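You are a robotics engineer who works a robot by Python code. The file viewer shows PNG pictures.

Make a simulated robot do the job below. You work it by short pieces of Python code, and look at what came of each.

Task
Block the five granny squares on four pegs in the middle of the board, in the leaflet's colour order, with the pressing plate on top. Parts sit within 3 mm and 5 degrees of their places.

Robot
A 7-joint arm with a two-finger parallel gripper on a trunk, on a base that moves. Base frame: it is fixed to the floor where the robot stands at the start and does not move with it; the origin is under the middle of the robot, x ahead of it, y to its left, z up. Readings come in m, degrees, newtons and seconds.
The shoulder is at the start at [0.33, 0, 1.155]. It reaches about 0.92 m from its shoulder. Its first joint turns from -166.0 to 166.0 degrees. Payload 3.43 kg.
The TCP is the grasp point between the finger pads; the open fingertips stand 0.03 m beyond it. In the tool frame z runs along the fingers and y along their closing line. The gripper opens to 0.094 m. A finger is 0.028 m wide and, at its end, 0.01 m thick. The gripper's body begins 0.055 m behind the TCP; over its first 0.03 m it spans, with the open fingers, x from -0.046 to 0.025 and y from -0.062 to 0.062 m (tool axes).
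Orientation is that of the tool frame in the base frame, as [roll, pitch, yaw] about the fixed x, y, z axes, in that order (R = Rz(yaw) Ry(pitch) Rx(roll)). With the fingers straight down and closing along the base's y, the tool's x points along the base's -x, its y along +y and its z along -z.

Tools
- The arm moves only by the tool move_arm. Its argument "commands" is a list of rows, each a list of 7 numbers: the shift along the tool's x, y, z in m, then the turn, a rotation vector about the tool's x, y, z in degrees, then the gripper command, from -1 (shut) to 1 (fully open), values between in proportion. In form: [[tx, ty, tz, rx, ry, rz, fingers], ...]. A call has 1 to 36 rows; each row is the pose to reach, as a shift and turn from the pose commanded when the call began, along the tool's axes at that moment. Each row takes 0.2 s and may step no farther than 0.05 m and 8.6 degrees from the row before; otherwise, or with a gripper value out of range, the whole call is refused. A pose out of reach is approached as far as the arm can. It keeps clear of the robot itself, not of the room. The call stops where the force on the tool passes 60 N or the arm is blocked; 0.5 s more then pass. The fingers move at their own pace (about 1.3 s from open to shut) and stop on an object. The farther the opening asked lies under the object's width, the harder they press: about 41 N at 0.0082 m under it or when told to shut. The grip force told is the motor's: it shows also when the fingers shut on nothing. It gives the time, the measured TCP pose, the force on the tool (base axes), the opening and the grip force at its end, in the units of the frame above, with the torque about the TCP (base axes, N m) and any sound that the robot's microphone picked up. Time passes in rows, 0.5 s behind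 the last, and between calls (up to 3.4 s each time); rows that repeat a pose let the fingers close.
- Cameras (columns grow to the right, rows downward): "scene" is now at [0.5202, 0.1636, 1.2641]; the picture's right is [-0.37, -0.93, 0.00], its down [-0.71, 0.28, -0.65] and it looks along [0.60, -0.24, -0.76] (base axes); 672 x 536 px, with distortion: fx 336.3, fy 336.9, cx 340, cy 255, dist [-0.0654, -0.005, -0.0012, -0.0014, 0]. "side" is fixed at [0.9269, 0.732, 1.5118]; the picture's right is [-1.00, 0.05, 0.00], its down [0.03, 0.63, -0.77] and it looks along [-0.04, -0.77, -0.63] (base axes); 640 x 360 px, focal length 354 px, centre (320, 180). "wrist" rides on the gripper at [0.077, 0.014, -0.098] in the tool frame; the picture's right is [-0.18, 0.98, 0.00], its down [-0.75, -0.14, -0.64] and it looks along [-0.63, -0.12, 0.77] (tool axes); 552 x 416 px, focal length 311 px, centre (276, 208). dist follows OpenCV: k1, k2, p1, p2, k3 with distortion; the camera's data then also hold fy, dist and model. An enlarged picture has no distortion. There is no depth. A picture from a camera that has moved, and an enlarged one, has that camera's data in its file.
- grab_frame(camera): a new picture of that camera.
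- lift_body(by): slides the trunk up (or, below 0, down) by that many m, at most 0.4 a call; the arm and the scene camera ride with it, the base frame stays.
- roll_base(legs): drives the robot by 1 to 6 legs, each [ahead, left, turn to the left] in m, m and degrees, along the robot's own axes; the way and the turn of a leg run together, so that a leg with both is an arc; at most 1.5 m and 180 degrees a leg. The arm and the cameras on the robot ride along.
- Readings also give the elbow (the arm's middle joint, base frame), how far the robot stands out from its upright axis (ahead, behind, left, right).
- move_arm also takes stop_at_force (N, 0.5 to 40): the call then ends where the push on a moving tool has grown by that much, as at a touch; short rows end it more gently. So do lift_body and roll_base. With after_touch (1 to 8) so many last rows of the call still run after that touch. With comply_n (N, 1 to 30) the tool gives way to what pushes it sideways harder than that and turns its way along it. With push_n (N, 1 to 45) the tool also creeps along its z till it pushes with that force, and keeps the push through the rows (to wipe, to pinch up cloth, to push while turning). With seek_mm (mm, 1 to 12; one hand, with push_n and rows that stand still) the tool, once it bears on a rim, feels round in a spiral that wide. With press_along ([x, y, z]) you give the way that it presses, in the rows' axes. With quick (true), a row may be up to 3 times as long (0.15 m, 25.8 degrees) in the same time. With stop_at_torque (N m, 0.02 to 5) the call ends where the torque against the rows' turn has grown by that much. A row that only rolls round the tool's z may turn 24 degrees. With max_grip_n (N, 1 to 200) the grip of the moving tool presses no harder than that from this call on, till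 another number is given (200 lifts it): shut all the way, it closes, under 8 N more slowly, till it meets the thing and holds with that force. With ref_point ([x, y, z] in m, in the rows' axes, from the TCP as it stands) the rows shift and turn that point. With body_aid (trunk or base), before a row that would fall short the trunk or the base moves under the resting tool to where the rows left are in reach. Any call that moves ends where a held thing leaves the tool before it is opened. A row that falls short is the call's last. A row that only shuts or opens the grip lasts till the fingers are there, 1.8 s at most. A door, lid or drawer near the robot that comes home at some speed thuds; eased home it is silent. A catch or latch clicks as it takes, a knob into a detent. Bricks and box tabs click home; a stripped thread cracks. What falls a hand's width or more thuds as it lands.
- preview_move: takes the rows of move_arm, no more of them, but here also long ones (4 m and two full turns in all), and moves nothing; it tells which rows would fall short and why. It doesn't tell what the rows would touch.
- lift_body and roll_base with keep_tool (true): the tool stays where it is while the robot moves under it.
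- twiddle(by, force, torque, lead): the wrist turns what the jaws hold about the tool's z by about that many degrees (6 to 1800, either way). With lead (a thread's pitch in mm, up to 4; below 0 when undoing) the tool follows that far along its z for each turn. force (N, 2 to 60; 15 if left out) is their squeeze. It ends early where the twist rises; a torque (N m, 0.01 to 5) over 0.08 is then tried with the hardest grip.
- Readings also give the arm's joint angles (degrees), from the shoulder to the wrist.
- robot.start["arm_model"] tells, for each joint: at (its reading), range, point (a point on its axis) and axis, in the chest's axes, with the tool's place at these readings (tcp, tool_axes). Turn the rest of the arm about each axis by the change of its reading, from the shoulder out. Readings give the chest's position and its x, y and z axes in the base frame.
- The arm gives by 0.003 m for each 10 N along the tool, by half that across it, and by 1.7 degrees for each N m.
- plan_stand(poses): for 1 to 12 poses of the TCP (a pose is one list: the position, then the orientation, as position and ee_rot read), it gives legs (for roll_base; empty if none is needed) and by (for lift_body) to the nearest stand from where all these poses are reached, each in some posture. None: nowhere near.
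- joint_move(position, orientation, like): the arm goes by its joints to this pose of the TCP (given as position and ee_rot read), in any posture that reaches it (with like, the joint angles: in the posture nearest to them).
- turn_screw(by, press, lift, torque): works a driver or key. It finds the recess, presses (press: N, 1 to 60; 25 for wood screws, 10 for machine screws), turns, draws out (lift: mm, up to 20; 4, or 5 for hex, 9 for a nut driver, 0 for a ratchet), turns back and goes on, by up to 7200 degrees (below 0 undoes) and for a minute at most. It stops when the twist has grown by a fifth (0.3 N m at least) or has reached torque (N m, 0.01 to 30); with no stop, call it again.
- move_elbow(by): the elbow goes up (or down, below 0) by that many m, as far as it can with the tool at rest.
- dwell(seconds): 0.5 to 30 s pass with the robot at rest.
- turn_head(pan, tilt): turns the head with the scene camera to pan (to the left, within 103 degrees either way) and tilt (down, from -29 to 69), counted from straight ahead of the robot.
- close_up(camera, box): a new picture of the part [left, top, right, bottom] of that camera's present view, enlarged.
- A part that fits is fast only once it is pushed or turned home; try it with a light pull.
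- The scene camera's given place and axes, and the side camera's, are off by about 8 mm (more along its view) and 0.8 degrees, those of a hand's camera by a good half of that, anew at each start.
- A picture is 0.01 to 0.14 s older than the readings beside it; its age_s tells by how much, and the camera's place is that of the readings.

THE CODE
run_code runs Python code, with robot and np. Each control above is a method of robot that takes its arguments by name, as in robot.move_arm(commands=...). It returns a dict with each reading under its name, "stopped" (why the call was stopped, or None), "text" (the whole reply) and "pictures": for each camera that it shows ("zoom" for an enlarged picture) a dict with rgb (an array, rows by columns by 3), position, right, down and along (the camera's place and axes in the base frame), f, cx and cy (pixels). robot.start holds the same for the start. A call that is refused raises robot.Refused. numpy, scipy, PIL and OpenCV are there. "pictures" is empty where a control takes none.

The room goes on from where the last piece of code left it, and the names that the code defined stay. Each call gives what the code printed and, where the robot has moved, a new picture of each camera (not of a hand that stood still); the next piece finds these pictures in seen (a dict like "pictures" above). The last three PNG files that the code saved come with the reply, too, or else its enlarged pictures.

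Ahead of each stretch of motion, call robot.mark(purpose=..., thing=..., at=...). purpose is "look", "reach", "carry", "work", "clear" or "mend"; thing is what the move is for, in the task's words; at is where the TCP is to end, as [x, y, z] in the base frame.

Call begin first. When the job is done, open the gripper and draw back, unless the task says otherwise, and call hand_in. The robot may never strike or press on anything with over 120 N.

Request:
begin()

```text
The code runs in /workdir/runs/start0.
t: 0.0
position: [0.5247, -0.3898, 1.0985]
ee_rot: [180.0, -0.1, -179.9]
ft_force: [0.4, 0.8, 0.8]
torque: [0.02, -0.01, -0.03]
opening: 0.0941
finger_force: 0.1
joint angles: [15.9, 88.6, 64.8, 99.2, -92.8, -115.2, -115.5]
elbow: [0.6805, -0.135, 1.164]
trunk travel left (down, up): [-0.35, 0.26]
robot x, y, heading: [-0.001, -0.0001, 0.3]
stands out: [0.75, 0.45, 0.29, 0.472]
chest position: [0.3306, -0.0011, 1.1548]
chest axes: [[1.0, 0.0, -0.0002], [0.0, 1.0, 0.0001], [0.0002, -0.0001, 1.0]]
head pan, tilt: [-21.9, 49.8]
at 0 s; pictures: scene, wrist, side
```

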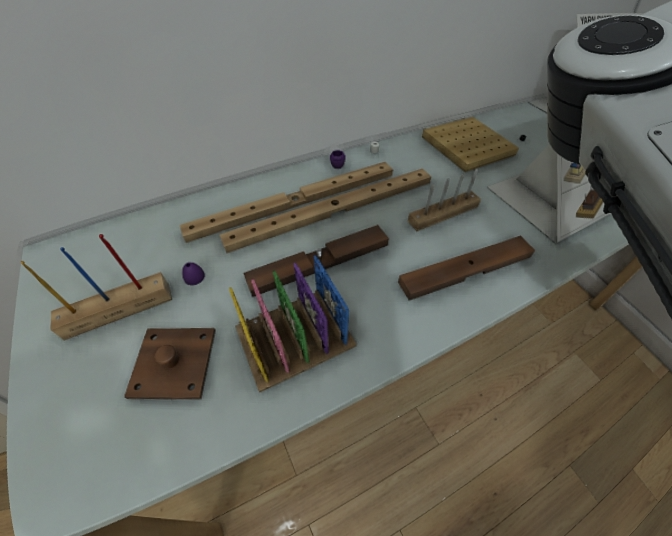

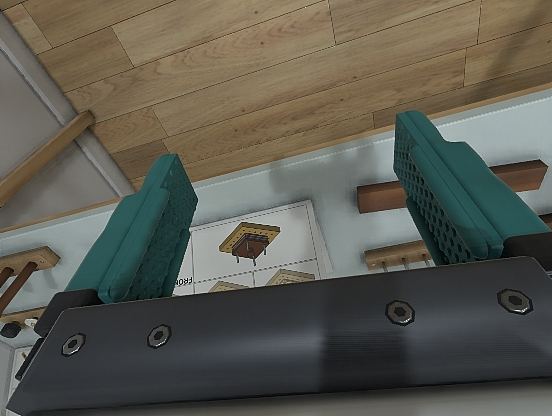

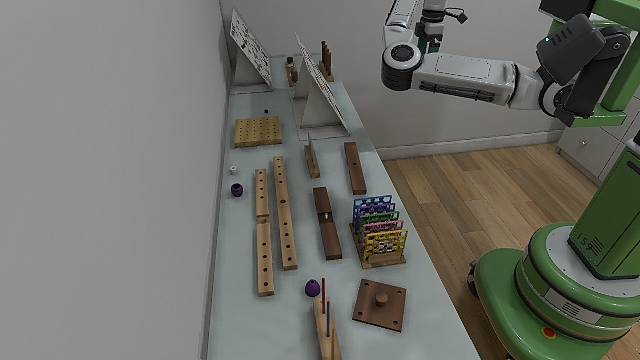

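```python
import json, cv2
from PIL import Image
for k,v in robot.start.items():
    if k!='pictures': print(k, v)
for k,v in robot.start['pictures'].items():
    print(k,{a:b for a,b in v.items() if a!='rgb'})
def zoom(cam,box,name):
    r=robot.close_up(camera=cam,box=box)
    p=r['pictures']['zoom']
    Image.fromarray(p['rgb']).save(name)
    return p
z1=zoom('scene',[215,235,375,400],'z1.png')
z2=zoom('scene',[390,100,550,240],'z2.png')
z3=zoom('scene',[110,310,230,410],'z3.png')
print({a:b for a,b in z1.items() if a!='rgb'}, z1['rgb'].shape)
```

```text
stopped None
text t: 0.0
position: [0.5247, -0.3898, 1.0985]
ee_rot: [180.0, -0.1, -179.9]
ft_force: [0.4, 0.8, 0.8]
torque: [0.02, -0.01, -0.03]
opening: 0.0941
finger_force: 0.1
joint angles: [15.9, 88.6, 64.8, 99.2, -92.8, -115.2, -115.5]
elbow: [0.6805, -0.135, 1.164]
trunk travel left (down, up): [-0.35, 0.26]
robot x, y, heading: [-0.001, -0.0001, 0.3]
stands out: [0.75, 0.45, 0.29, 0.472]
chest position: [0.3306, -0.0011, 1.1548]
chest axes: [[1.0, 0.0, -0.0002], [0.0, 1.0, 0.0001], [0.0002, -0.0001, 1.0]]
head pan, tilt: [-21.9, 49.8]
t 0.0
position [0.5247, -0.3898, 1.0985]
ee_rot [180.0, -0.1, -179.9]
ft_force [0.4, 0.8, 0.8]
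torque [0.02, -0.01, -0.03]
opening 0.0941
finger_force 0.1
joint angles [15.9, 88.6, 64.8, 99.2, -92.8, -115.2, -115.5]
elbow [0.6805, -0.135, 1.164]
trunk travel left (down, up) [-0.35, 0.26]
robot x, y, heading [-0.001, -0.0001, 0.3]
stands out [0.75, 0.45, 0.29, 0.472]
chest position [0.3306, -0.0011, 1.1548]
chest axes [[1.0, 0.0, -0.0002], [0.0, 1.0, 0.0001], [0.0002, -0.0001, 1.0]]
head pan, tilt [-21.9, 49.8]
arm_model {'at': [15.88, 88.63, 64.76, 99.25, -92.81, -115.17, -115.51], 'range': [[-164.0, 164.0], [-66.0, 124.0], [-147.0, 147.0], [2.0, 147.0], [-164.0, 164.0], [-115.0, 115.0], [-172.0, 172.0]], 'point': [[-0.0002, 0.0001, 0.1003], [-0.0002, 0.0001, 0.0003], [0.1068, -0.0304, -0.0024], [0.3476, -0.1342, 0.0075], [0.3408, -0.2356, 0.0539], [0.1954, -0.3907, 0.1488], [0.1954, -0.3907, 0.0788]], 'axis': [[0.0002, -0.0001, -1.0], [-0.2737, -0.9618, 0.0], [0.9616, -0.2736, -0.0238], [-0.1374, -0.4043, -0.9043], [-0.3892, -0.8174, 0.4246], [-0.903, 0.4296, -0.0007], [0.0009, 0.0003, -1.0]], 'slides': [False, False, False, False, False, False, False], 'tcp': [0.1955, -0.3907, -0.0562], 'tool_axes': [[-1.0, -0.0012, -0.0009], [-0.0012, 1.0, 0.0003], [0.0009, 0.0003, -1.0]]}
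scene {'position': array([0.5202, 0.1636, 1.2641]), 'right': array([-0.3725, -0.928 ,  0.    ]), 'down': array([-0.7091,  0.2846, -0.6451]), 'along': array([ 0.5987, -0.2403, -0.7641]), 'f': 336.3, 'cx': 340.0, 'cy': 255.0, 'fy': 336.9, 'dist': array([-0.0654, -0.005 , -0.0012, -0.0014,  0.    ]), 'model': 'radial', 'age_s': 0.04}
wrist {'position': array([ 0.4488, -0.3757,  1.1958]), 'right': array([0.183 , 0.9831, 0.0014]), 'down': array([ 0.7542, -0.1414,  0.6412]), 'along': array([ 0.6306, -0.1163, -0.7673]), 'f': 311.1, 'cx': 276.0, 'cy': 208.0, 'age_s': 0.031}
side {'position': array([0.9269, 0.732 , 1.5118]), 'right': array([-0.9987,  0.0503,  0.    ]), 'down': array([ 0.0318,  0.6315, -0.7747]), 'along': array([-0.039 , -0.7737, -0.6323]), 'f': 353.9, 'cx': 320.0, 'cy': 180.0, 'age_s': 0.09}
{'position': array([0.5202, 0.1636, 1.2641]), 'right': array([-0.3725, -0.928 ,  0.    ]), 'down': array([-0.7091,  0.2846, -0.6451]), 'along': array([ 0.5987, -0.2403, -0.7641]), 'f': 1074.2, 'cx': 483.0, 'cy': 64.1, 'age_s': 0.04} (538, 672, 3)
at 0 s; pictures: z1.png, z2.png, z3.png
```

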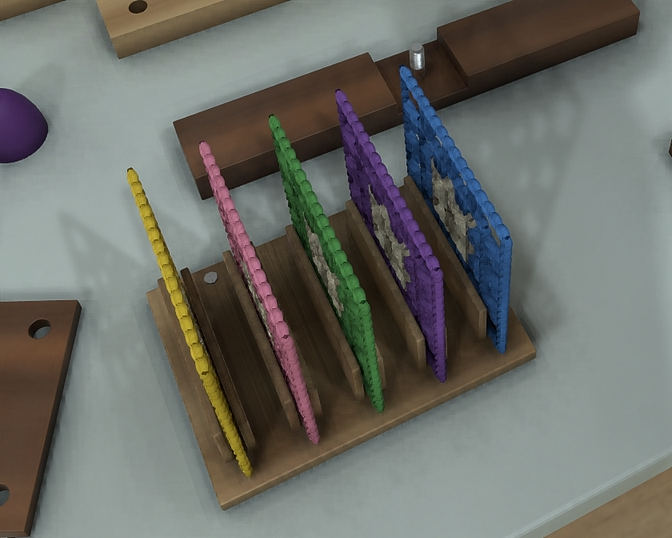

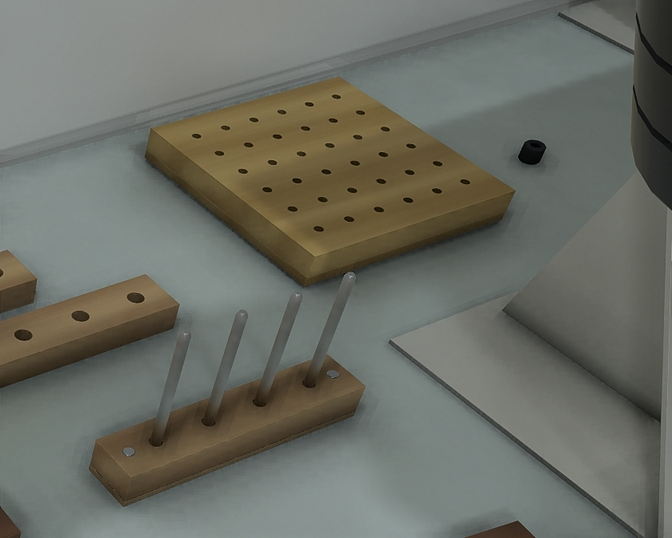

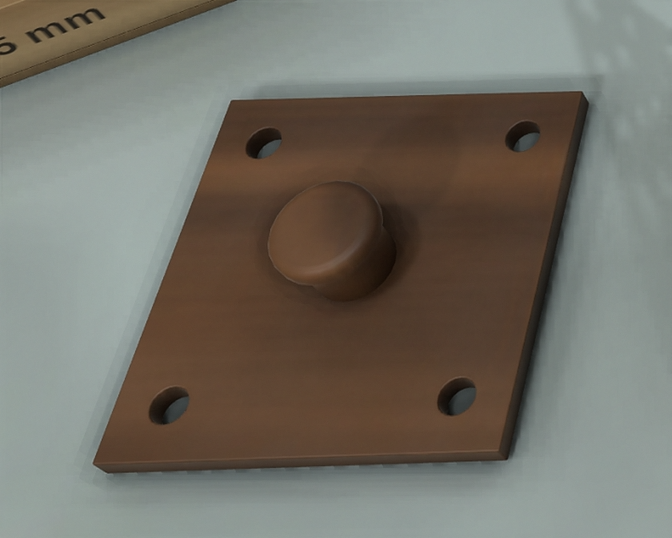

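```python
z4=zoom('side',[335,180,435,280],'z1.png')
z5=zoom('side',[215,0,375,180],'z2.png')
z6=zoom('wrist',[160,180,360,310],'z3.png')
```

```text
at 0 s; pictures: z1.png, z2.png, z3.png
```

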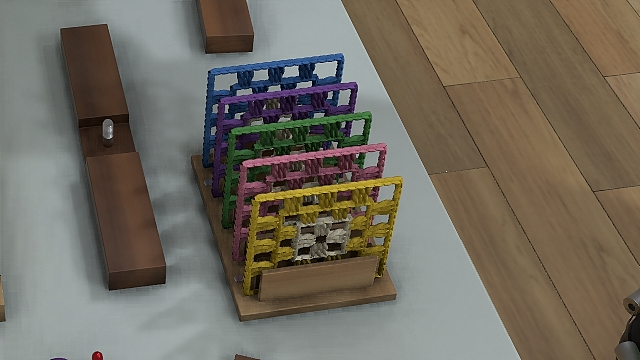

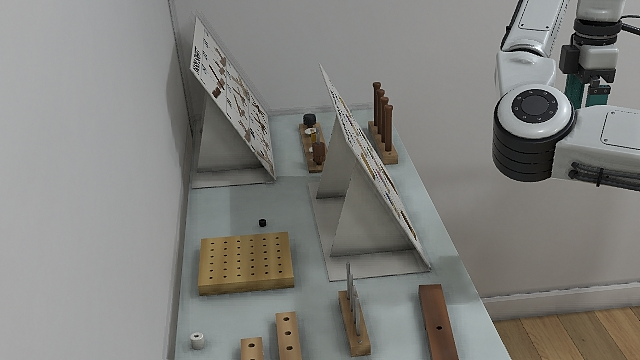

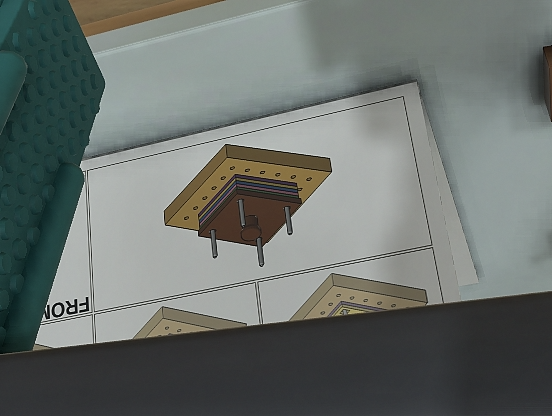

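```python
from scipy.spatial.transform import Rotation as Rot
from scipy.optimize import least_squares
np.set_printoptions(precision=4,suppress=True,linewidth=150)
def ray(p,uv):
    u,v=uv
    fy=p.get('fy',p['f'])
    if 'dist' in p and p['dist'] is not None:
        K=np.array([[p['f'],0,p['cx']],[0,fy,p['cy']],[0,0,1]])
        x,y=cv2.undistortPoints(np.array([[[u,v]]],float),K,np.array(p['dist'],float))[0,0]
    else:
        x,y=(u-p['cx'])/p['f'],(v-p['cy'])/fy
    d=np.array(p['along'])+x*np.array(p['right'])+y*np.array(p['down'])
    return np.array(p['position']),d/np.linalg.norm(d)
def proj(p,X):
    X=np.atleast_2d(X)-np.array(p['position'])
    c=np.stack([X@p['right'],X@p['down'],X@p['along']],1)
    fy=p.get('fy',p['f'])
    if 'dist' in p and p['dist'] is not None:
        K=np.array([[p['f'],0,p['cx']],[0,fy,p['cy']],[0,0,1]])
        return cv2.projectPoints(c,np.zeros(3),np.zeros(3),K,np.array(p['dist'],float))[0][:,0]
    return np.stack([p['cx']+p['f']*c[:,0]/c[:,2],p['cy']+fy*c[:,1]/c[:,2]],1)
def onz(p,uv,z):
    o,d=ray(p,uv); return o+d*(z-o[2])/d[2]
def tri(*obs):
    A=np.zeros((3,3));b=np.zeros(3);rs=[]
    for p,uv in obs:
        o,d=ray(p,uv);M=np.eye(3)-np.outer(d,d);A+=M;b+=M@o;rs.append((o,M))
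    X=np.linalg.solve(A,b)
    return X,[round(float(np.linalg.norm(M@(X-o))),4) for o,M in rs]
S0=robot.start['pictures']['scene'];D0=robot.start['pictures']['side'];W0=robot.start['pictures']['wrist']
print('yellow top far',tri((z1,(130,170)),(z4,(253,195))))
print('yellow top near',tri((z1,(220,395)),(z4,(402,177))))
print('blue top far',tri((z1,(404,68)),(z4,(209,70))))
print('blue top near',tri((z1,(508,235)),(z4,(343,54))))
print('rack corner near left',tri((z1,(222,502)),(z4,(396,293))))
print('rack corner far left',tri((z1,(147,292)),(z4,(240,315))))
print('board corners',tri((z2,(152,129)),(z5,(198,286))),tri((z2,(313,257)),(z5,(294,278))),tri((z2,(516,191)),(z5,(288,232))),tri((z2,(340,77)),(z5,(201,238))))
z7=zoom('side',[285,120,345,185],'z1.png')
z8=zoom('side',[225,105,295,155],'z2.png')
z9=zoom('side',[340,270,420,340],'z3.png')
```

```text
yellow top far (array([0.7952, 0.2017, 0.9163]), [0.0014, 0.0014])
yellow top near (array([0.6958, 0.1888, 0.9116]), [0.0035, 0.0035])
blue top far (array([0.8075, 0.0838, 0.9135]), [0.0021, 0.0021])
blue top near (array([0.7125, 0.0757, 0.9175]), [0.0017, 0.0017])
rack corner near left (array([0.6928, 0.2071, 0.8214]), [0.0002, 0.0002])
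rack corner far left (array([0.7992, 0.218 , 0.8192]), [0.0001, 0.0001])
board corners (array([ 1.1771, -0.3325,  0.8215]), [0.0013, 0.0013]) (array([ 1.0079, -0.3435,  0.8244]), [0.0024, 0.0024]) (array([ 1.0258, -0.5181,  0.8197]), [0.0032, 0.0032]) (array([ 1.1948, -0.5042,  0.8192]), [0.0029, 0.0029])
at 0 s; pictures: z1.png, z2.png, z3.png
```

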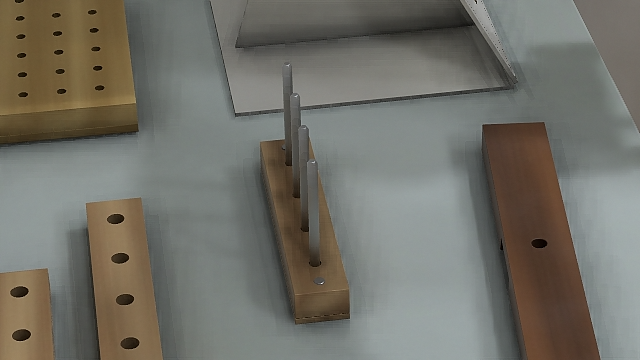

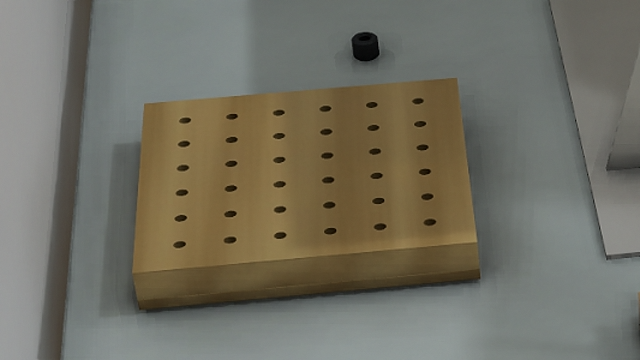

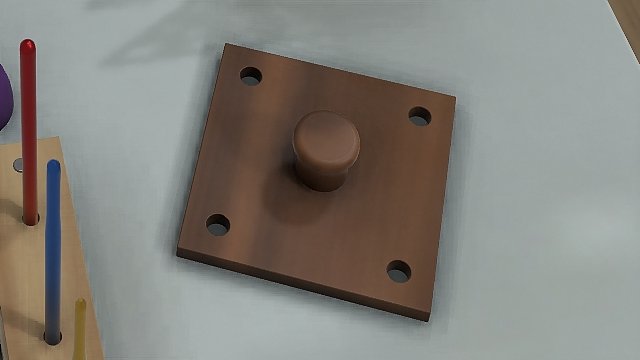

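```python
tops=[((184,332),(312,161)),((241,311),(302,125)),((296,293),(295,93)),((349,273),(287,63))]
for a,b in tops: print('peg top',tri((z2,a),(z7,b)))
print('peg1 base',tri((z2,(157,441)),(z7,(315,263))))
for a,b in [((264,143),(218,224)),((523,136),(251,76)),((457,396),(420,116)),((169,405),(399,271))]:
    print('plate hole',tri((z3,a),(z9,b)))
print('knob',tri((z3,(325,232)),(z9,(326,138))))
print('leaflet base corner',tri((z2,(390,342)),(z7,(235,114))))
print('leaflet front corner',onz(z5,(430,270),0.80),onz(S0,(557,243),0.80))
print('leaflet base far',onz(z5,(307,183),0.80))
for uv in [(60,536),(222,467),(400,378),(585,282)]: print('front edge',onz(S0,uv,0.80))
for uv in [(22,243),(300,165),(540,97)]: print('back edge',onz(S0,uv,0.80))
print('table end',onz(z5,(392,112),0.80),onz(z5,(270,116),0.80))
print('leaflet 2',onz(z5,(275,181),0.80),onz(z5,(191,187),0.80))
for y in [-0.36,-0.38,-0.40]:
    o,d=ray(z5,(349,166)); print('leaf top near',o+d*(y-o[1])/d[1])
for y in [-0.36,-0.38,-0.40,-0.6,-0.65]:
    o,d=ray(z5,(320,63)); print('leaf top ',o+d*(y-o[1])/d[1])
z10=zoom('side',[280,25,360,145],'z1.png')
z11=zoom('side',[440,120,640,360],'z2.png')
z12=zoom('scene',[520,0,672,260],'z3.png')
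```

```text
peg top (array([ 0.9005, -0.167 ,  0.8969]), [0.0028, 0.0028])
peg top (array([ 0.9048, -0.2023,  0.8969]), [0.0034, 0.0034])
peg top (array([ 0.9077, -0.2368,  0.8963]), [0.0036, 0.0036])
peg top (array([ 0.9117, -0.2714,  0.896 ]), [0.0033, 0.0033])
peg1 base (array([ 0.8996, -0.1672,  0.8265]), [0.0023, 0.0023])
plate hole (array([0.8226, 0.3354, 0.8207]), [0.0009, 0.0009])
plate hole (array([0.7979, 0.2662, 0.8204]), [0.0003, 0.0003])
plate hole (array([0.7285, 0.2908, 0.8219]), [0.0004, 0.0004])
plate hole (array([0.7532, 0.3601, 0.822 ]), [0.001, 0.001])
knob (array([0.7754, 0.3125, 0.8426]), [0.0001, 0.0001])
leaflet base corner (array([ 0.9452, -0.3622,  0.8019]), [0.0039, 0.0039])
leaflet front corner [ 0.7566 -0.4011  0.8   ] [ 0.7557 -0.3814  0.8   ]
leaflet base far [ 0.9949 -0.7872  0.8   ]
front edge [0.6099 0.4743 0.8   ]
front edge [0.6256 0.2748 0.8   ]
front edge [0.6447 0.0234 0.8   ]
front edge [ 0.6648 -0.3598  0.8   ]
back edge [1.149  0.5969 0.8   ]
back edge [1.1746 0.0019 0.8   ]
back edge [ 1.2593 -0.8277  0.8   ]
table end [ 0.7668 -1.2272  0.8   ] [ 1.1045 -1.2137  0.8   ]
leaflet 2 [ 1.0688 -0.8014  0.8   ] [ 1.2575 -0.7797  0.8   ]
leaf top near [ 0.9061 -0.36    1.0281]
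leaf top near [ 0.9057 -0.38    1.0193]
leaf top near [ 0.9053 -0.4     1.0104]
leaf top  [ 0.946  -0.36    1.1898]
leaf top  [ 0.9463 -0.38    1.1839]
leaf top  [ 0.9467 -0.4     1.178 ]
leaf top  [ 0.9502 -0.6     1.1191]
leaf top  [ 0.951  -0.65    1.1043]
at 0 s; pictures: z1.png, z2.png, z3.png
```

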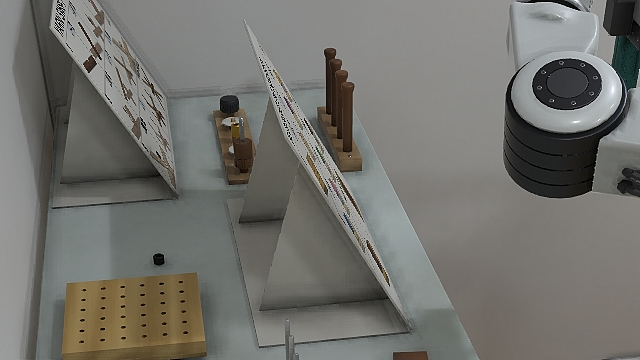

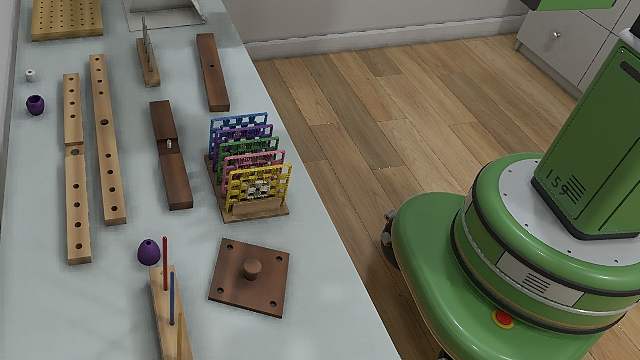

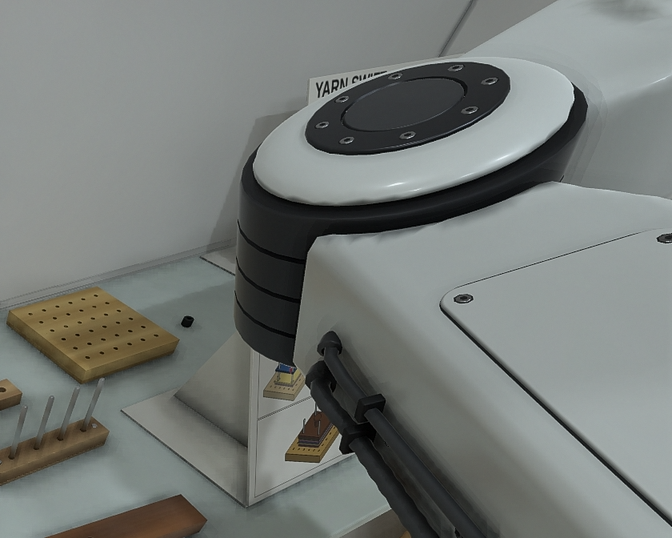

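```python
AM=robot.start['arm_model']
def fk(q):
    R=np.eye(3);t=np.zeros(3);pts=[];axs=[]
    for i in range(7):
        p=np.array(AM['point'][i]);a=np.array(AM['axis'][i]);a=a/np.linalg.norm(a)
        pts.append(R@p+t);axs.append(R@a)
        Ri=Rot.from_rotvec(a*np.radians(q[i]-AM['at'][i])).as_matrix()
        t=R@(p-Ri@p)+t;R=R@Ri
    return R@np.array(AM['tcp'])+t,R@np.array(AM['tool_axes']).T,np.array(pts),np.array(axs)
p,R,pts,axs=fk([0]*7);print(p,R,pts,axs,sep='\n')
def eul(R): return Rot.from_matrix(R).as_euler('xyz',degrees=True)
def mat(e): return Rot.from_euler('xyz',e,degrees=True).as_matrix()
def Rz(a): return Rot.from_euler('z',a,degrees=True).as_matrix()
def Rx(a): return Rot.from_euler('x',a,degrees=True).as_matrix()
def Ry(a): return Rot.from_euler('y',a,degrees=True).as_matrix()
DOWN=mat([180,0,180])
poses=[[0.90,-0.167,0.88,*eul(DOWN)],[1.14,-0.46,0.87,*eul(DOWN)],[1.145,-0.46,0.96,*eul(DOWN)],[0.745,0.195,0.90,*eul(Rz(6)@DOWN)],[0.76,0.08,0.90,*eul(Rz(6)@DOWN)],[0.76,0.08,1.02,*eul(Rz(6)@DOWN)],[0.775,0.312,0.835,*eul(DOWN)],[1.097,-0.385,0.89,*eul(Rz(6)@Rx(-75)@DOWN)],[1.097,-0.385,0.93,*eul(Rz(6)@Rx(-90)@DOWN)]]
r=robot.plan_stand(poses=[[float(x) for x in p] for p in poses]);print(r)
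z=zoom('side',[370,0,640,152],'z1.png')
```

```text
[-0.0001 -0.0645 -0.9046]
[[-1.      0.0001  0.0002]
 [ 0.0001  1.     -0.    ]
 [-0.0002 -0.     -1.    ]]
[[-0.0002  0.0001  0.1003]
 [-0.0002  0.0001  0.0003]
 [-0.0002  0.     -0.111 ]
 [ 0.0373  0.0001 -0.3707]
 [-0.0002  0.0001 -0.4759]
 [-0.0002 -0.0645 -0.6996]
 [-0.0001 -0.0645 -0.7696]]
[[ 0.0002 -0.0001 -1.    ]
 [-0.0001 -1.      0.0001]
 [ 0.0001 -0.     -1.    ]
 [-0.     -1.      0.    ]
 [ 0.0001  0.     -1.    ]
 [-0.0001 -1.     -0.    ]
 [ 0.0002 -0.     -1.    ]]
{'stopped': None, 'text': 'legs: [[0.3, -0.225, 0.0]]\nby: 0.0', 'legs': [[0.3, -0.225, 0.0]], 'by': 0.0, 'pictures': {}}
at 0 s; pictures: scene, wrist, side, z1.png
```

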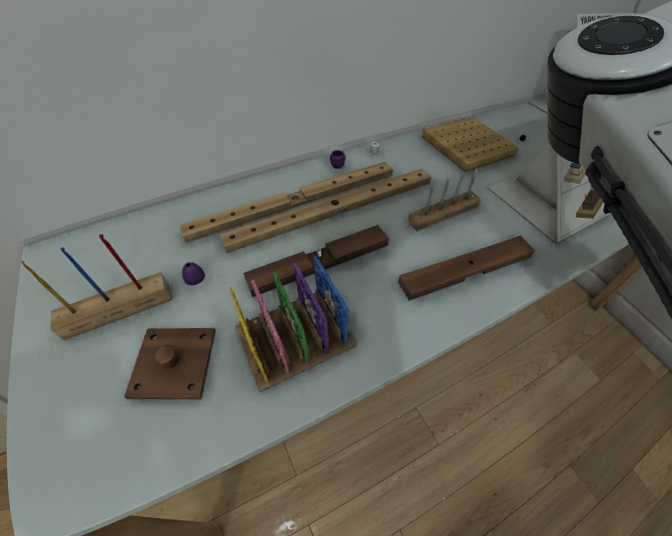

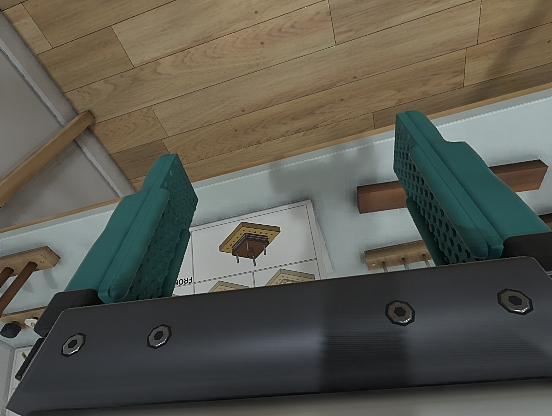

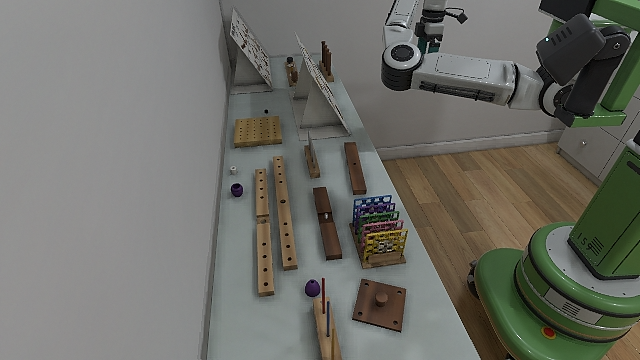

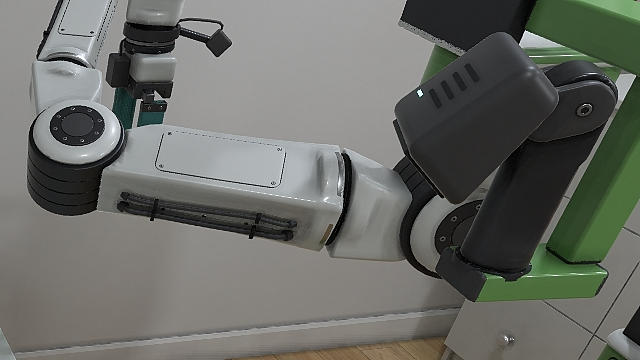

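```python
from scipy.spatial.transform import Slerp
P0=np.array(robot.start['position']);R0=mat(robot.start['ee_rot'])
def row(p0,R0,p,R,g):
    return [float(x) for x in (*(R0.T@(np.array(p)-p0)),*Rot.from_matrix(R0.T@R).as_rotvec(degrees=True),g)]
TA=6
HZ=lambda t: Rz(TA)@Rx(-t)@DOWN
paths={'peg':[([0.90,-0.167,1.02],DOWN),([0.90,-0.167,0.88],DOWN),([0.90,-0.167,0.96],DOWN),([1.145,-0.46,0.96],DOWN),([1.145,-0.46,0.87],DOWN)],
 'sq':[([0.9,-0.2,1.02],DOWN),([0.745,0.195,1.02],HZ(0)),([0.745,0.195,0.90],HZ(0)),([0.745,0.195,1.02],HZ(0)),([0.95,-0.1,1.02],HZ(45)),([1.097,-0.385,0.94],HZ(90)),([1.097,-0.385,0.88],HZ(75))],
 'sq2':[([0.9,-0.2,1.02],DOWN),([0.76,0.08,1.02],HZ(0)),([0.76,0.08,0.90],HZ(0)),([0.76,0.08,1.02],HZ(0))],
 'plate':[([0.9,-0.2,1.02],DOWN),([0.775,0.312,1.02],Rz(-20)@DOWN),([0.775,0.312,0.835],Rz(-20)@DOWN),([0.775,0.312,1.0],Rz(-20)@DOWN),([1.1,-0.425,0.98],HZ(0)),([1.1,-0.425,0.86],HZ(0))]}
def test(sh,h,lift,names=None):
    b=np.array([sh[0],sh[1],0])-Rz(h)@np.array([0.33,0,0])
    print('STAND shoulder',sh,'h',h,'lift',lift,'base',b)
    for n,pp in paths.items():
        if names and n not in names: continue
        rows=[row(P0,R0,Rz(-h)@(np.array(p)-b)-[0,0,lift],Rz(-h)@R,1) for p,R in pp]
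        try:
            r=robot.preview_move(commands=rows);print('  ',n,r['text'].replace('\n',' | '))
        except Exception as e: print('  ',n,'ERR',e)
test((0.63,-0.225),0,0.0)
test((0.60,-0.2),0,0.15)
test((0.58,-0.2),30,0.15)
```

```text
STAND shoulder (0.63, -0.225) h 0 lift 0.0 base [ 0.3   -0.225  0.   ]
   peg every row is in reach
   sq would fall short: row 2, 3 (row 2: the arm would meet the robot's body; short by 0.23 m and 4.0 degrees; another posture of the arm reaches the last pose; with body_aid the robot looks for a place from which the rows are in reach)
   sq2 would fall short: row 2, 3, 4 (row 2: the arm would meet the robot's body; short by 0.14 m and 3.0 degrees; another posture of the arm reaches the last pose; with body_aid the robot looks for a place from which the rows are in reach)
   plate every row is in reach
STAND shoulder (0.6, -0.2) h 0 lift 0.15 base [ 0.27 -0.2   0.  ]
   peg every row is in reach
   sq every row is in reach
   sq2 every row is in reach
   plate every row is in reach
STAND shoulder (0.58, -0.2) h 30 lift 0.15 base [ 0.2942 -0.365   0.    ]
   peg every row is in reach
   sq every row is in reach
   sq2 every row is in reach
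   plate every row is in reach
at 0 s; pictures: scene, wrist, side
```

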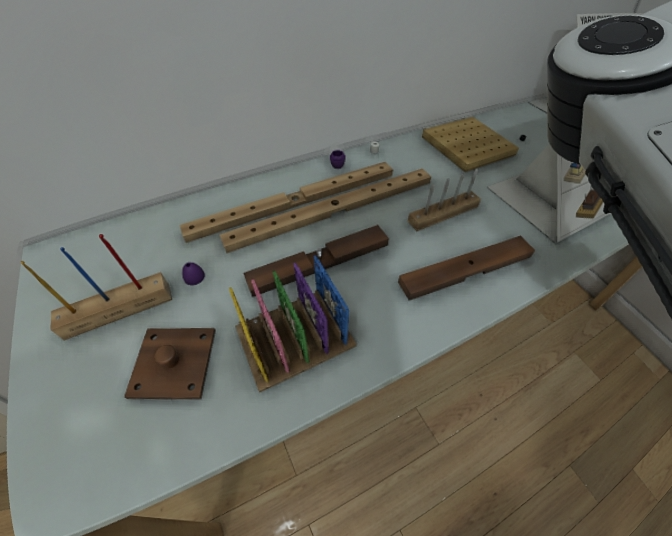

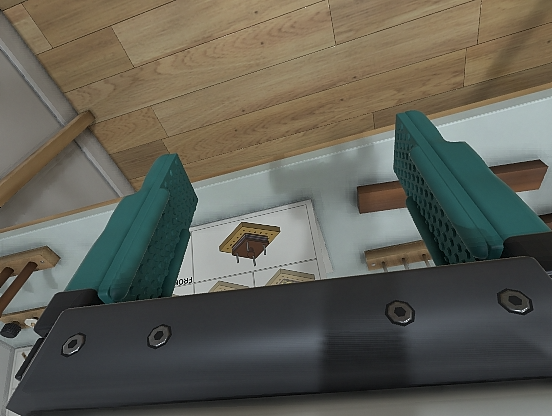

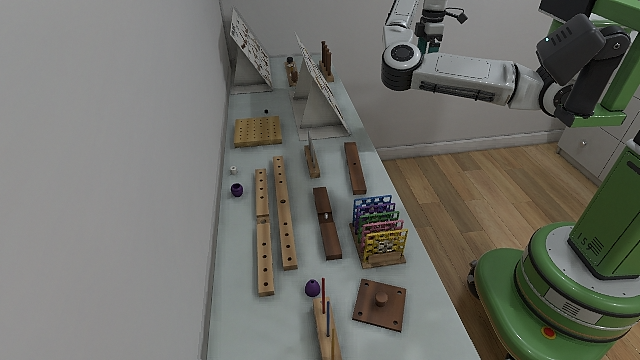

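```python
LIM=np.array(AM['range'])
def ik_family(sh,h,p,R,n=60,seed=0):
    rng=np.random.default_rng(seed)
    pc=Rz(-h)@(np.array(p)-np.array(sh));Rc=Rz(-h)@R
    out=[]
    for k in range(n):
        q0=rng.uniform(LIM[:,0],LIM[:,1])
        def f(q):
            pp,RR,_,_=fk(q);return np.r_[pp-pc,0.2*Rot.from_matrix(RR@Rc.T).as_rotvec()]
        s=least_squares(f,q0,bounds=(LIM[:,0],LIM[:,1]),x_scale=100,max_nfev=60)
        if s.cost<1e-8:
            _,_,pts,_=fk(s.x);out.append((s.x,Rz(h)@pts[3]+sh))
    return out
def track(q,sh,h,path,w=np.ones(7)):
    q=np.array(q,float);sh=np.array(sh)
    for p,R in path:
        pc=Rz(-h)@(np.array(p)-sh);Rc=Rz(-h)@R
        for it in range(400):
            pp,RR,pts,axs=fk(q)
            e=np.r_[pc-pp,Rot.from_matrix(Rc@RR.T).as_rotvec()]
            if np.linalg.norm(e)<1e-4:break
            s=min(1,0.01/max(np.linalg.norm(e[:3]),1e-9),0.03/max(np.linalg.norm(e[3:]),1e-9))
            J=np.array([np.r_[np.cross(axs[i],pp-pts[i]),axs[i]] for i in range(7)]).T
            free=np.ones(7)
            for _ in range(3):
                Jf=J*free;dq=np.degrees(Jf.T@np.linalg.solve(Jf@Jf.T+1e-5*np.eye(6),e*s))
                bad=(q+dq<LIM[:,0])|(q+dq>LIM[:,1])
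                if not bad.any():break
                free[bad]=0
            q=np.clip(q+dq,LIM[:,0],LIM[:,1])
        print(np.round(p,3),'q',np.round(q),'elbow',np.round(Rz(h)@pts[3]+sh,2),'err',round(np.linalg.norm(e),3))
    return q
for sh,h in [((0.6,-0.2,1.305),0),((0.58,-0.2,1.305),20)]:
    print(sh,h)
    q=track(AM['at'],sh,h,paths['peg'])
    q=track(q,sh,h,paths['sq'])
    q=track(q,sh,h,paths['plate'])
```

```text
(0.6, -0.2, 1.305) 0
[ 0.9   -0.167  1.02 ] q [ -73.   65.   90.  130.  -70. -106.  -54.] elbow [0.74 0.11 1.15] err 0.0
[ 0.9   -0.167  0.88 ] q [-79.  57. 108. 120. -53. -92. -45.] elbow [0.69 0.09 1.09] err 0.0
[ 0.9   -0.167  0.96 ] q [ -76.   61.   98.  126.  -62. -101.  -50.] elbow [0.71 0.1  1.12] err 0.0
[ 1.145 -0.46   0.96 ] q [ -7.  67.  73.  59. -62. -92. -48.] elbow [ 0.95 -0.19  1.17] err 0.0
[ 1.145 -0.46   0.87 ] q [ -4.  62.  74.  49. -59. -82. -43.] elbow [ 0.93 -0.21  1.14] err 0.0
[ 0.9  -0.2   1.02] q [ -67.   62.   88.  130.  -69. -109.  -59.] elbow [0.76 0.09 1.13] err 0.0
[0.745 0.195 1.02 ] q [-125.   76.   90.  107.  -76.  -94.   13.] elbow [0.42 0.12 1.21] err 0.0
[0.745 0.195 0.9  ] q [-126.   67.  100.   99.  -65.  -84.   17.] elbow [0.43 0.1  1.15] err 0.0
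[0.745 0.195 1.02 ] q [-125.   75.   90.  107.  -76.  -94.   13.] elbow [0.42 0.12 1.21] err 0.0
[ 0.95 -0.1   1.02] q [-93.  54.  88. 104. -98. -88. -16.] elbow [0.62 0.1  1.09] err 0.0
[ 1.097 -0.385  0.94 ] q [ -44.   29.   73.   66. -124.  -65.   15.] elbow [ 0.76 -0.09  0.98] err 0.0
[ 1.097 -0.385  0.88 ] q [ -45.   32.   78.   64. -115.  -60.   11.] elbow [ 0.77 -0.08  0.99] err 0.0
[ 0.9  -0.2   1.02] q [-65.  77.  97. 129. -76. -92. -65.] elbow [0.79 0.11 1.22] err 0.0
[0.775 0.312 1.02 ] q [-113.   87.  100.   79.  -89.  -80.   54.] elbow [0.49 0.16 1.28] err 0.0
[0.775 0.312 0.835] q [-108.   72.  108.   63.  -80.  -67.   60.] elbow [0.53 0.14 1.18] err 0.0
[0.775 0.312 1.   ] q [-113.   86.  101.   78.  -88.  -79.   54.] elbow [0.49 0.16 1.27] err 0.0
[ 1.1   -0.425  0.98 ] q [-17.  74.  88.  76. -74. -88. -64.] elbow [ 0.95 -0.13  1.21] err 0.0
[ 1.1   -0.425  0.86 ] q [-15.  65.  92.  65. -68. -78. -59.] elbow [ 0.93 -0.15  1.15] err 0.0
(0.58, -0.2, 1.305) 20
[ 0.9   -0.167  1.02 ] q [ -50.   66.   89.  126.  -70. -105.  -53.] elbow [0.73 0.11 1.15] err 0.0
[ 0.9   -0.167  0.88 ] q [-56.  58. 106. 116. -54. -92. -45.] elbow [0.69 0.09 1.1 ] err 0.0
[ 0.9   -0.167  0.96 ] q [ -53.   62.   97.  123.  -63. -100.  -49.] elbow [0.71 0.1  1.13] err 0.0
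[ 1.145 -0.46   0.96 ] q [ 15.  69.  73.  52. -63. -90. -44.] elbow [ 0.93 -0.21  1.18] err 0.0
[ 1.145 -0.46   0.87 ] q [ 19.  63.  74.  41. -61. -80. -39.] elbow [ 0.92 -0.23  1.15] err 0.0
[ 0.9  -0.2   1.02] q [ -45.   64.   88.  126.  -69. -107.  -58.] elbow [0.76 0.09 1.14] err 0.0
[0.745 0.195 1.02 ] q [-102.   75.   90.  105.  -76.  -94.   11.] elbow [0.42 0.13 1.21] err 0.0
[0.745 0.195 0.9  ] q [-102.   67.  100.   98.  -65.  -84.   15.] elbow [0.43 0.11 1.15] err 0.0
[0.745 0.195 1.02 ] q [-102.   75.   90.  105.  -76.  -94.   11.] elbow [0.42 0.12 1.21] err 0.0
[ 0.95 -0.1   1.02] q [-70.  54.  87. 101. -98. -87. -16.] elbow [0.62 0.1  1.09] err 0.0
[ 1.097 -0.385  0.94 ] q [ -19.   31.   70.   61. -127.  -66.   16.] elbow [ 0.76 -0.1   0.99] err 0.0
[ 1.097 -0.385  0.88 ] q [ -20.   34.   76.   59. -118.  -61.   13.] elbow [ 0.77 -0.09  1.  ] err 0.0
[ 0.9  -0.2   1.02] q [-43.  79.  97. 126. -77. -91. -63.] elbow [0.78 0.11 1.23] err 0.0
[0.775 0.312 1.02 ] q [-90.  87. 100.  77. -90. -80.  53.] elbow [0.49 0.16 1.28] err 0.0
[0.775 0.312 0.835] q [-85.  71. 107.  61. -81. -66.  59.] elbow [0.52 0.15 1.18] err 0.0
[0.775 0.312 1.   ] q [-90.  86. 101.  76. -88. -79.  53.] elbow [0.49 0.16 1.27] err 0.0
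[ 1.1   -0.425  0.98 ] q [  4.  76.  89.  71. -76. -86. -61.] elbow [ 0.94 -0.14  1.21] err 0.0
[ 1.1   -0.425  0.86 ] q [  8.  67.  93.  60. -71. -76. -56.] elbow [ 0.92 -0.16  1.16] err 0.0
at 0 s; pictures: none, as the robot has not moved
```

```python
import pickle
STORE={}
SIZE={'scene':(672,536),'side':(640,360),'wrist':(552,416)}
def cur(cam):
    return robot.grab_frame(camera=cam)['pictures'][cam]
def zat(cam,X,mag=6,name=None,key=None,p=None,st=None):
    p=p or cur(cam)
    uv=proj(p,np.array(X,float))[0] if len(X)==3 else np.array(X,float)
    W,H=SIZE[cam];w,h=W/mag,H/mag
    l=min(max(uv[0]-w/2,0),W-w);t=min(max(uv[1]-h/2,0),H-h)
    r=robot.close_up(camera=cam,box=[int(round(l)),int(round(t)),int(round(l+w)),int(round(t+h))])
    z=dict(r['pictures']['zoom']);z['cam']=cam;z['state']=dict(LAST)
    if name: Image.fromarray(z['rgb']).save(name)
    if key: STORE[key]=z
    return z
LAST={k:v for k,v in robot.start.items() if k not in('pictures','arm_model','text')}
def upd(r,show=True):
    global LAST
    LAST={k:v for k,v in r.items() if k not in('pictures','text')}
    if show: print(r['text'])
    return r
for n,X in dict(board=[1.10,-0.425,0.82],pegs=[0.905,-0.22,0.86],rack=[0.755,0.14,0.87],plate=[0.775,0.312,0.82]).items():
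    zat('scene',X,6 if n in('board','pegs','plate') else 4,key='s0_'+n)
    zat('side',X,6 if n!='rack' else 4.5,key='d0_'+n)
print(onz(D0,(470,270),0.1),onz(D0,(480,255),0.15))
robot.mark(purpose='reach',thing='pegs',at=[0.5247,-0.3898,1.2885])
r=upd(robot.lift_body(by=0.19))
w=cur('wrist');STORE['w1']=w
z=zat('wrist',[0.85,-0.58,0.93],2,'z1.png',key='w1_leaf')
Image.fromarray(np.rot90(z['rgb'],2)).save('z1.png')
```

```text
[ 0.1537 -0.2754  0.1   ] [ 0.0997 -0.3232  0.15  ]
t: 2.8
position: [0.5262, -0.3909, 1.2883]
ee_rot: [180.0, -0.1, -179.9]
ft_force: [0.2, 0.6, -0.1]
torque: [0.01, -0.01, 0.01]
opening: 0.0941
finger_force: 0.0
joint angles: [15.9, 88.8, 64.7, 99.2, -93.0, -115.2, -115.6]
elbow: [0.6776, -0.1331, 1.3511]
trunk travel left (down, up): [-0.54, 0.07]
robot x, y, heading: [-0.001, -0.0001, 0.3]
stands out: [0.749, 0.45, 0.29, 0.471]
chest position: [0.3298, -0.0008, 1.3423]
chest axes: [[1.0, 0.0, -0.0001], [0.0, 1.0, 0.0], [0.0001, 0.0, 1.0]]
head pan, tilt: [-21.9, 49.8]
at 3 s; pictures: scene, wrist, side, z1.png
```

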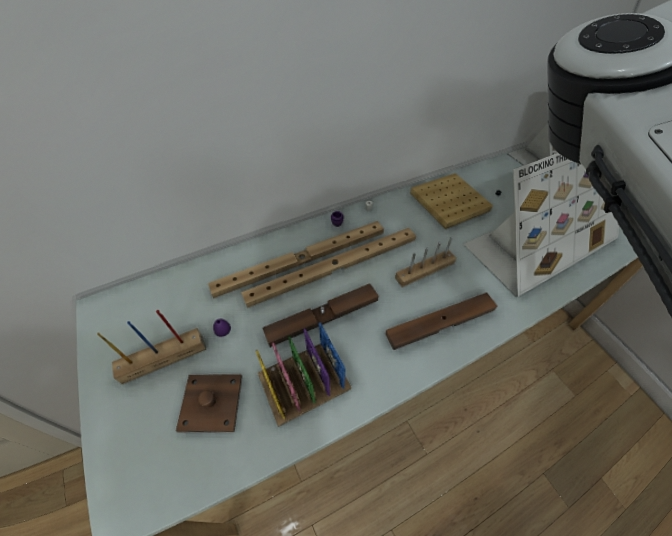

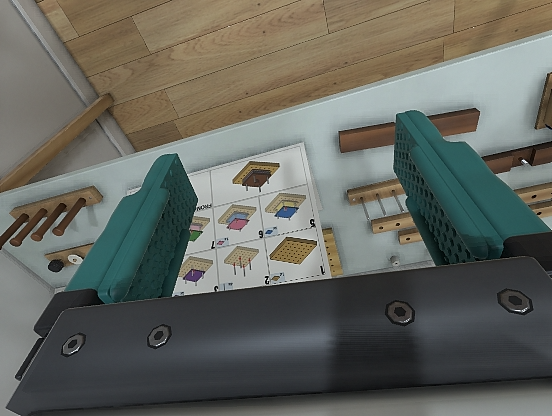

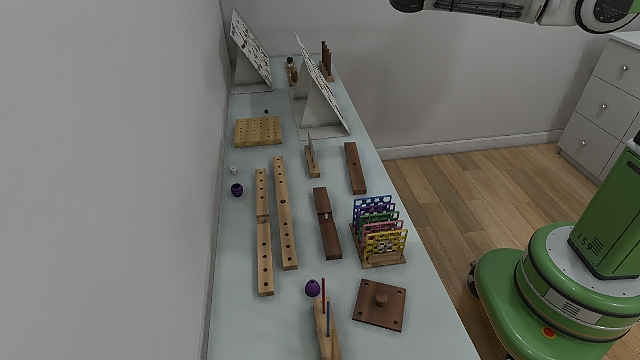

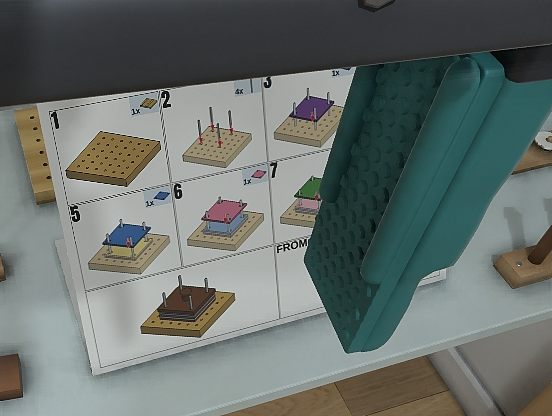

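```python
z=zat('scene',(570,225),4,'z1.png',key='s1_leaf')
z=zat('wrist',(240,250),5,'z2.png');Image.fromarray(np.rot90(z['rgb'],2)).save('z2.png')
z=zat('wrist',(255,195),5,'z3.png');Image.fromarray(np.rot90(z['rgb'],2)).save('z3.png')
for n,X in dict(board=[1.10,-0.425,0.82],pegs=[0.905,-0.22,0.86],rack=[0.755,0.14,0.87],plate=[0.775,0.312,0.82]).items():
    zat('scene',X,6 if n in('board','pegs','plate') else 5,key='s1_'+n)
```

```text
at 3 s; pictures: z1.png, z2.png, z3.png
```

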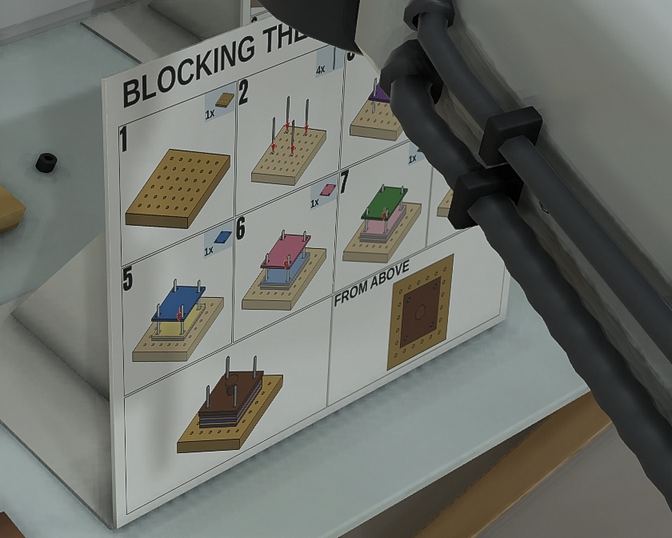

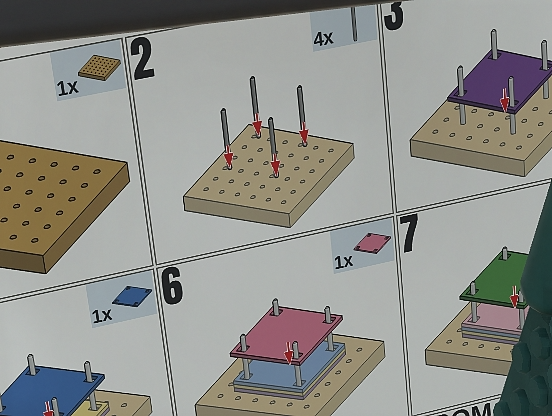

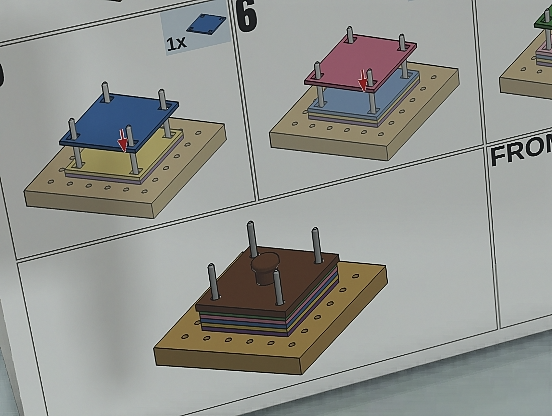

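```python
P0=np.array(LAST['position']);R0=mat(LAST['ee_rot'])
Y=lambda a: Rz(a)@DOWN
paths={'all':[([0.90,-0.27,1.0],Y(-40)),([0.90,-0.167,0.89],Y(-40)),([0.90,-0.167,0.96],Y(-40)),([1.145,-0.46,0.96],Y(-10)),([1.145,-0.46,0.88],Y(-10)),([1.145,-0.46,0.98],Y(-10)),([0.9,-0.1,1.0],Y(0)),([0.745,0.195,1.0],HZ(0)),([0.745,0.195,0.91],HZ(0)),([0.745,0.195,1.0],HZ(0)),([0.95,-0.1,1.02],HZ(45)),([1.097,-0.385,0.94],HZ(85)),([1.097,-0.385,0.88],HZ(75))]}
paths['plate']=[([0.9,-0.2,1.02],DOWN),([0.775,0.312,0.96],Rz(-20)@DOWN),([0.775,0.312,0.85],Rz(-20)@DOWN),([0.775,0.312,1.0],Rz(-20)@DOWN),([1.1,-0.425,0.98],HZ(0)),([1.1,-0.425,0.88],HZ(0))]
test((0.60,-0.22),0,0)
test((0.59,-0.23),10,0)
test((0.58,-0.24),0,0)
q=track(LAST['joint angles'],(0.6,-0.22,1.343),0,paths['all'])
```

```text
STAND shoulder (0.6, -0.22) h 0 lift 0 base [ 0.27 -0.22  0.  ]
   all every row is in reach
   plate every row is in reach
STAND shoulder (0.59, -0.23) h 10 lift 0 base [ 0.265  -0.2873  0.    ]
   all every row is in reach
   plate every row is in reach
STAND shoulder (0.58, -0.24) h 0 lift 0 base [ 0.25 -0.24  0.  ]
   all every row is in reach
   plate every row is in reach
[ 0.9  -0.27  1.  ] q [-58.  67. 101. 126. -65. -95. -29.] elbow [0.81 0.05 1.19] err 0.0
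[ 0.9   -0.167  0.89 ] q [-75.  67. 117. 115. -57. -78.  -9.] elbow [0.72 0.09 1.18] err 0.0
[ 0.9   -0.167  0.96 ] q [-75.  72. 110. 122. -64. -84. -12.] elbow [0.72 0.11 1.21] err 0.0
[ 1.145 -0.46   0.96 ] q [-10.  67.  80.  58. -66. -86. -37.] elbow [ 0.95 -0.2   1.21] err 0.0
[ 1.145 -0.46   0.88 ] q [ -6.  62.  81.  48. -63. -77. -32.] elbow [ 0.93 -0.22  1.17] err 0.0
[ 1.145 -0.46   0.98 ] q [-10.  69.  80.  60. -66. -88. -38.] elbow [ 0.95 -0.2   1.21] err 0.0
[ 0.9 -0.1  1. ] q [-87.  69. 101. 122. -67. -93. -37.] elbow [0.65 0.12 1.2 ] err 0.0
[0.745 0.195 1.   ] q [-123.   80.  102.  100.  -78.  -80.   15.] elbow [0.43 0.11 1.27] err 0.0
[0.745 0.195 0.91 ] q [-122.   72.  108.   92.  -71.  -74.   18.] elbow [0.45 0.1  1.22] err 0.0
[0.745 0.195 1.   ] q [-123.   80.  102.  100.  -78.  -80.   15.] elbow [0.43 0.11 1.27] err 0.0
[ 0.95 -0.1   1.02] q [ -95.   59.   97.   99. -102.  -80.   -8.] elbow [0.61 0.1  1.15] err 0.0
[ 1.097 -0.385  0.94 ] q [ -47.   32.   80.   62. -127.  -64.   18.] elbow [ 0.76 -0.1   1.03] err 0.0
[ 1.097 -0.385  0.88 ] q [ -45.   33.   83.   56. -122.  -61.   20.] elbow [ 0.77 -0.1   1.04] err 0.0
at 3 s; pictures: scene, wrist, side
```

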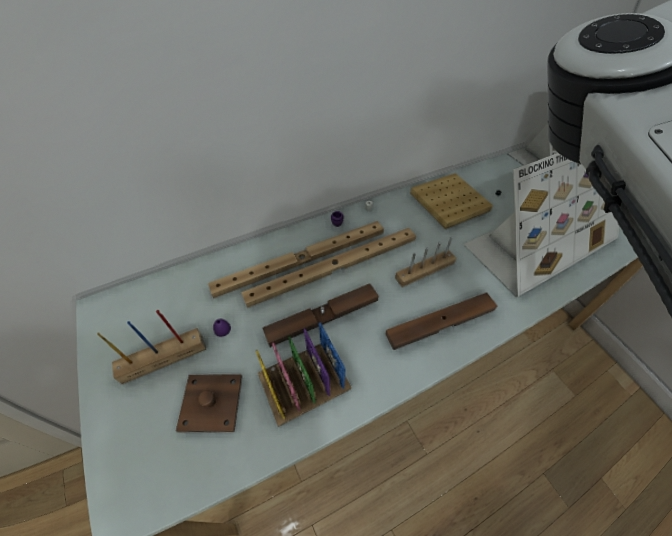

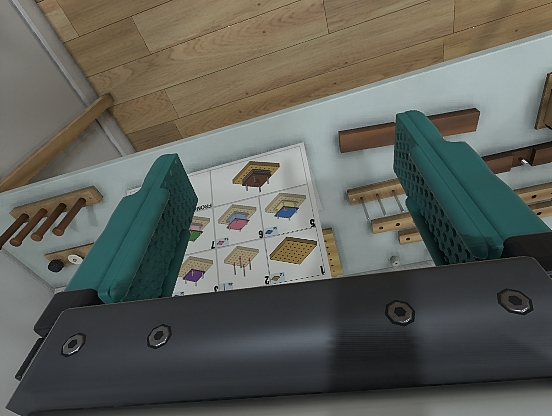

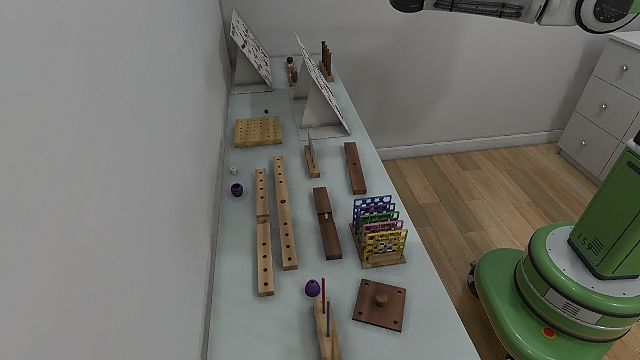

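```python
robot.mark(purpose='reach',thing='pegs',at=[0.795,-0.61,1.288])
r=upd(robot.roll_base(legs=[[0.27,-0.22,0]]))
robot.mark(purpose='look',thing='board, pegs and granny squares',at=list(LAST['position']))
r=upd(robot.turn_head(pan=-8,tilt=68))
STORE['w2']=cur('wrist')
z=zat('wrist',[0.85,-0.58,0.93],1.3,key='w2_leaf')
Image.fromarray(np.rot90(z['rgb'],2)).save('z1.png')
```

```text
t: 5.8
position: [0.7957, -0.6118, 1.2885]
ee_rot: [180.0, -0.1, -180.0]
ft_force: [-0.2, 0.5, -0.6]
torque: [0.02, 0.03, 0.03]
opening: 0.0941
finger_force: 0.1
joint angles: [15.9, 88.8, 64.7, 99.2, -93.0, -115.2, -115.6]
elbow: [0.9483, -0.3563, 1.3522]
trunk travel left (down, up): [-0.538, 0.072]
robot x, y, heading: [0.2692, -0.2206, 0.0]
stands out: [0.75, 0.45, 0.335, 0.472]
chest position: [0.602, -0.2214, 1.343]
chest axes: [[1.0, -0.0007, -0.0003], [0.0007, 1.0, 0.0001], [0.0003, -0.0001, 1.0]]
head pan, tilt: [-21.9, 49.8]
t: 7.0
position: [0.7952, -0.6115, 1.2886]
ee_rot: [180.0, -0.1, -180.0]
ft_force: [0.3, 0.5, -0.2]
torque: [0.0, 0.0, -0.01]
opening: 0.0941
finger_force: 0.1
joint angles: [15.9, 88.8, 64.7, 99.2, -93.0, -115.2, -115.6]
elbow: [0.9438, -0.3564, 1.3529]
trunk travel left (down, up): [-0.538, 0.072]
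robot x, y, heading: [0.2687, -0.2203, 0.0]
stands out: [0.749, 0.45, 0.335, 0.471]
chest position: [0.6015, -0.221, 1.3431]
chest axes: [[1.0, -0.0007, -0.0002], [0.0007, 1.0, 0.0001], [0.0002, -0.0001, 1.0]]
head pan, tilt: [-7.9, 68.0]
at 7 s; pictures: scene, wrist, side, z1.png
```

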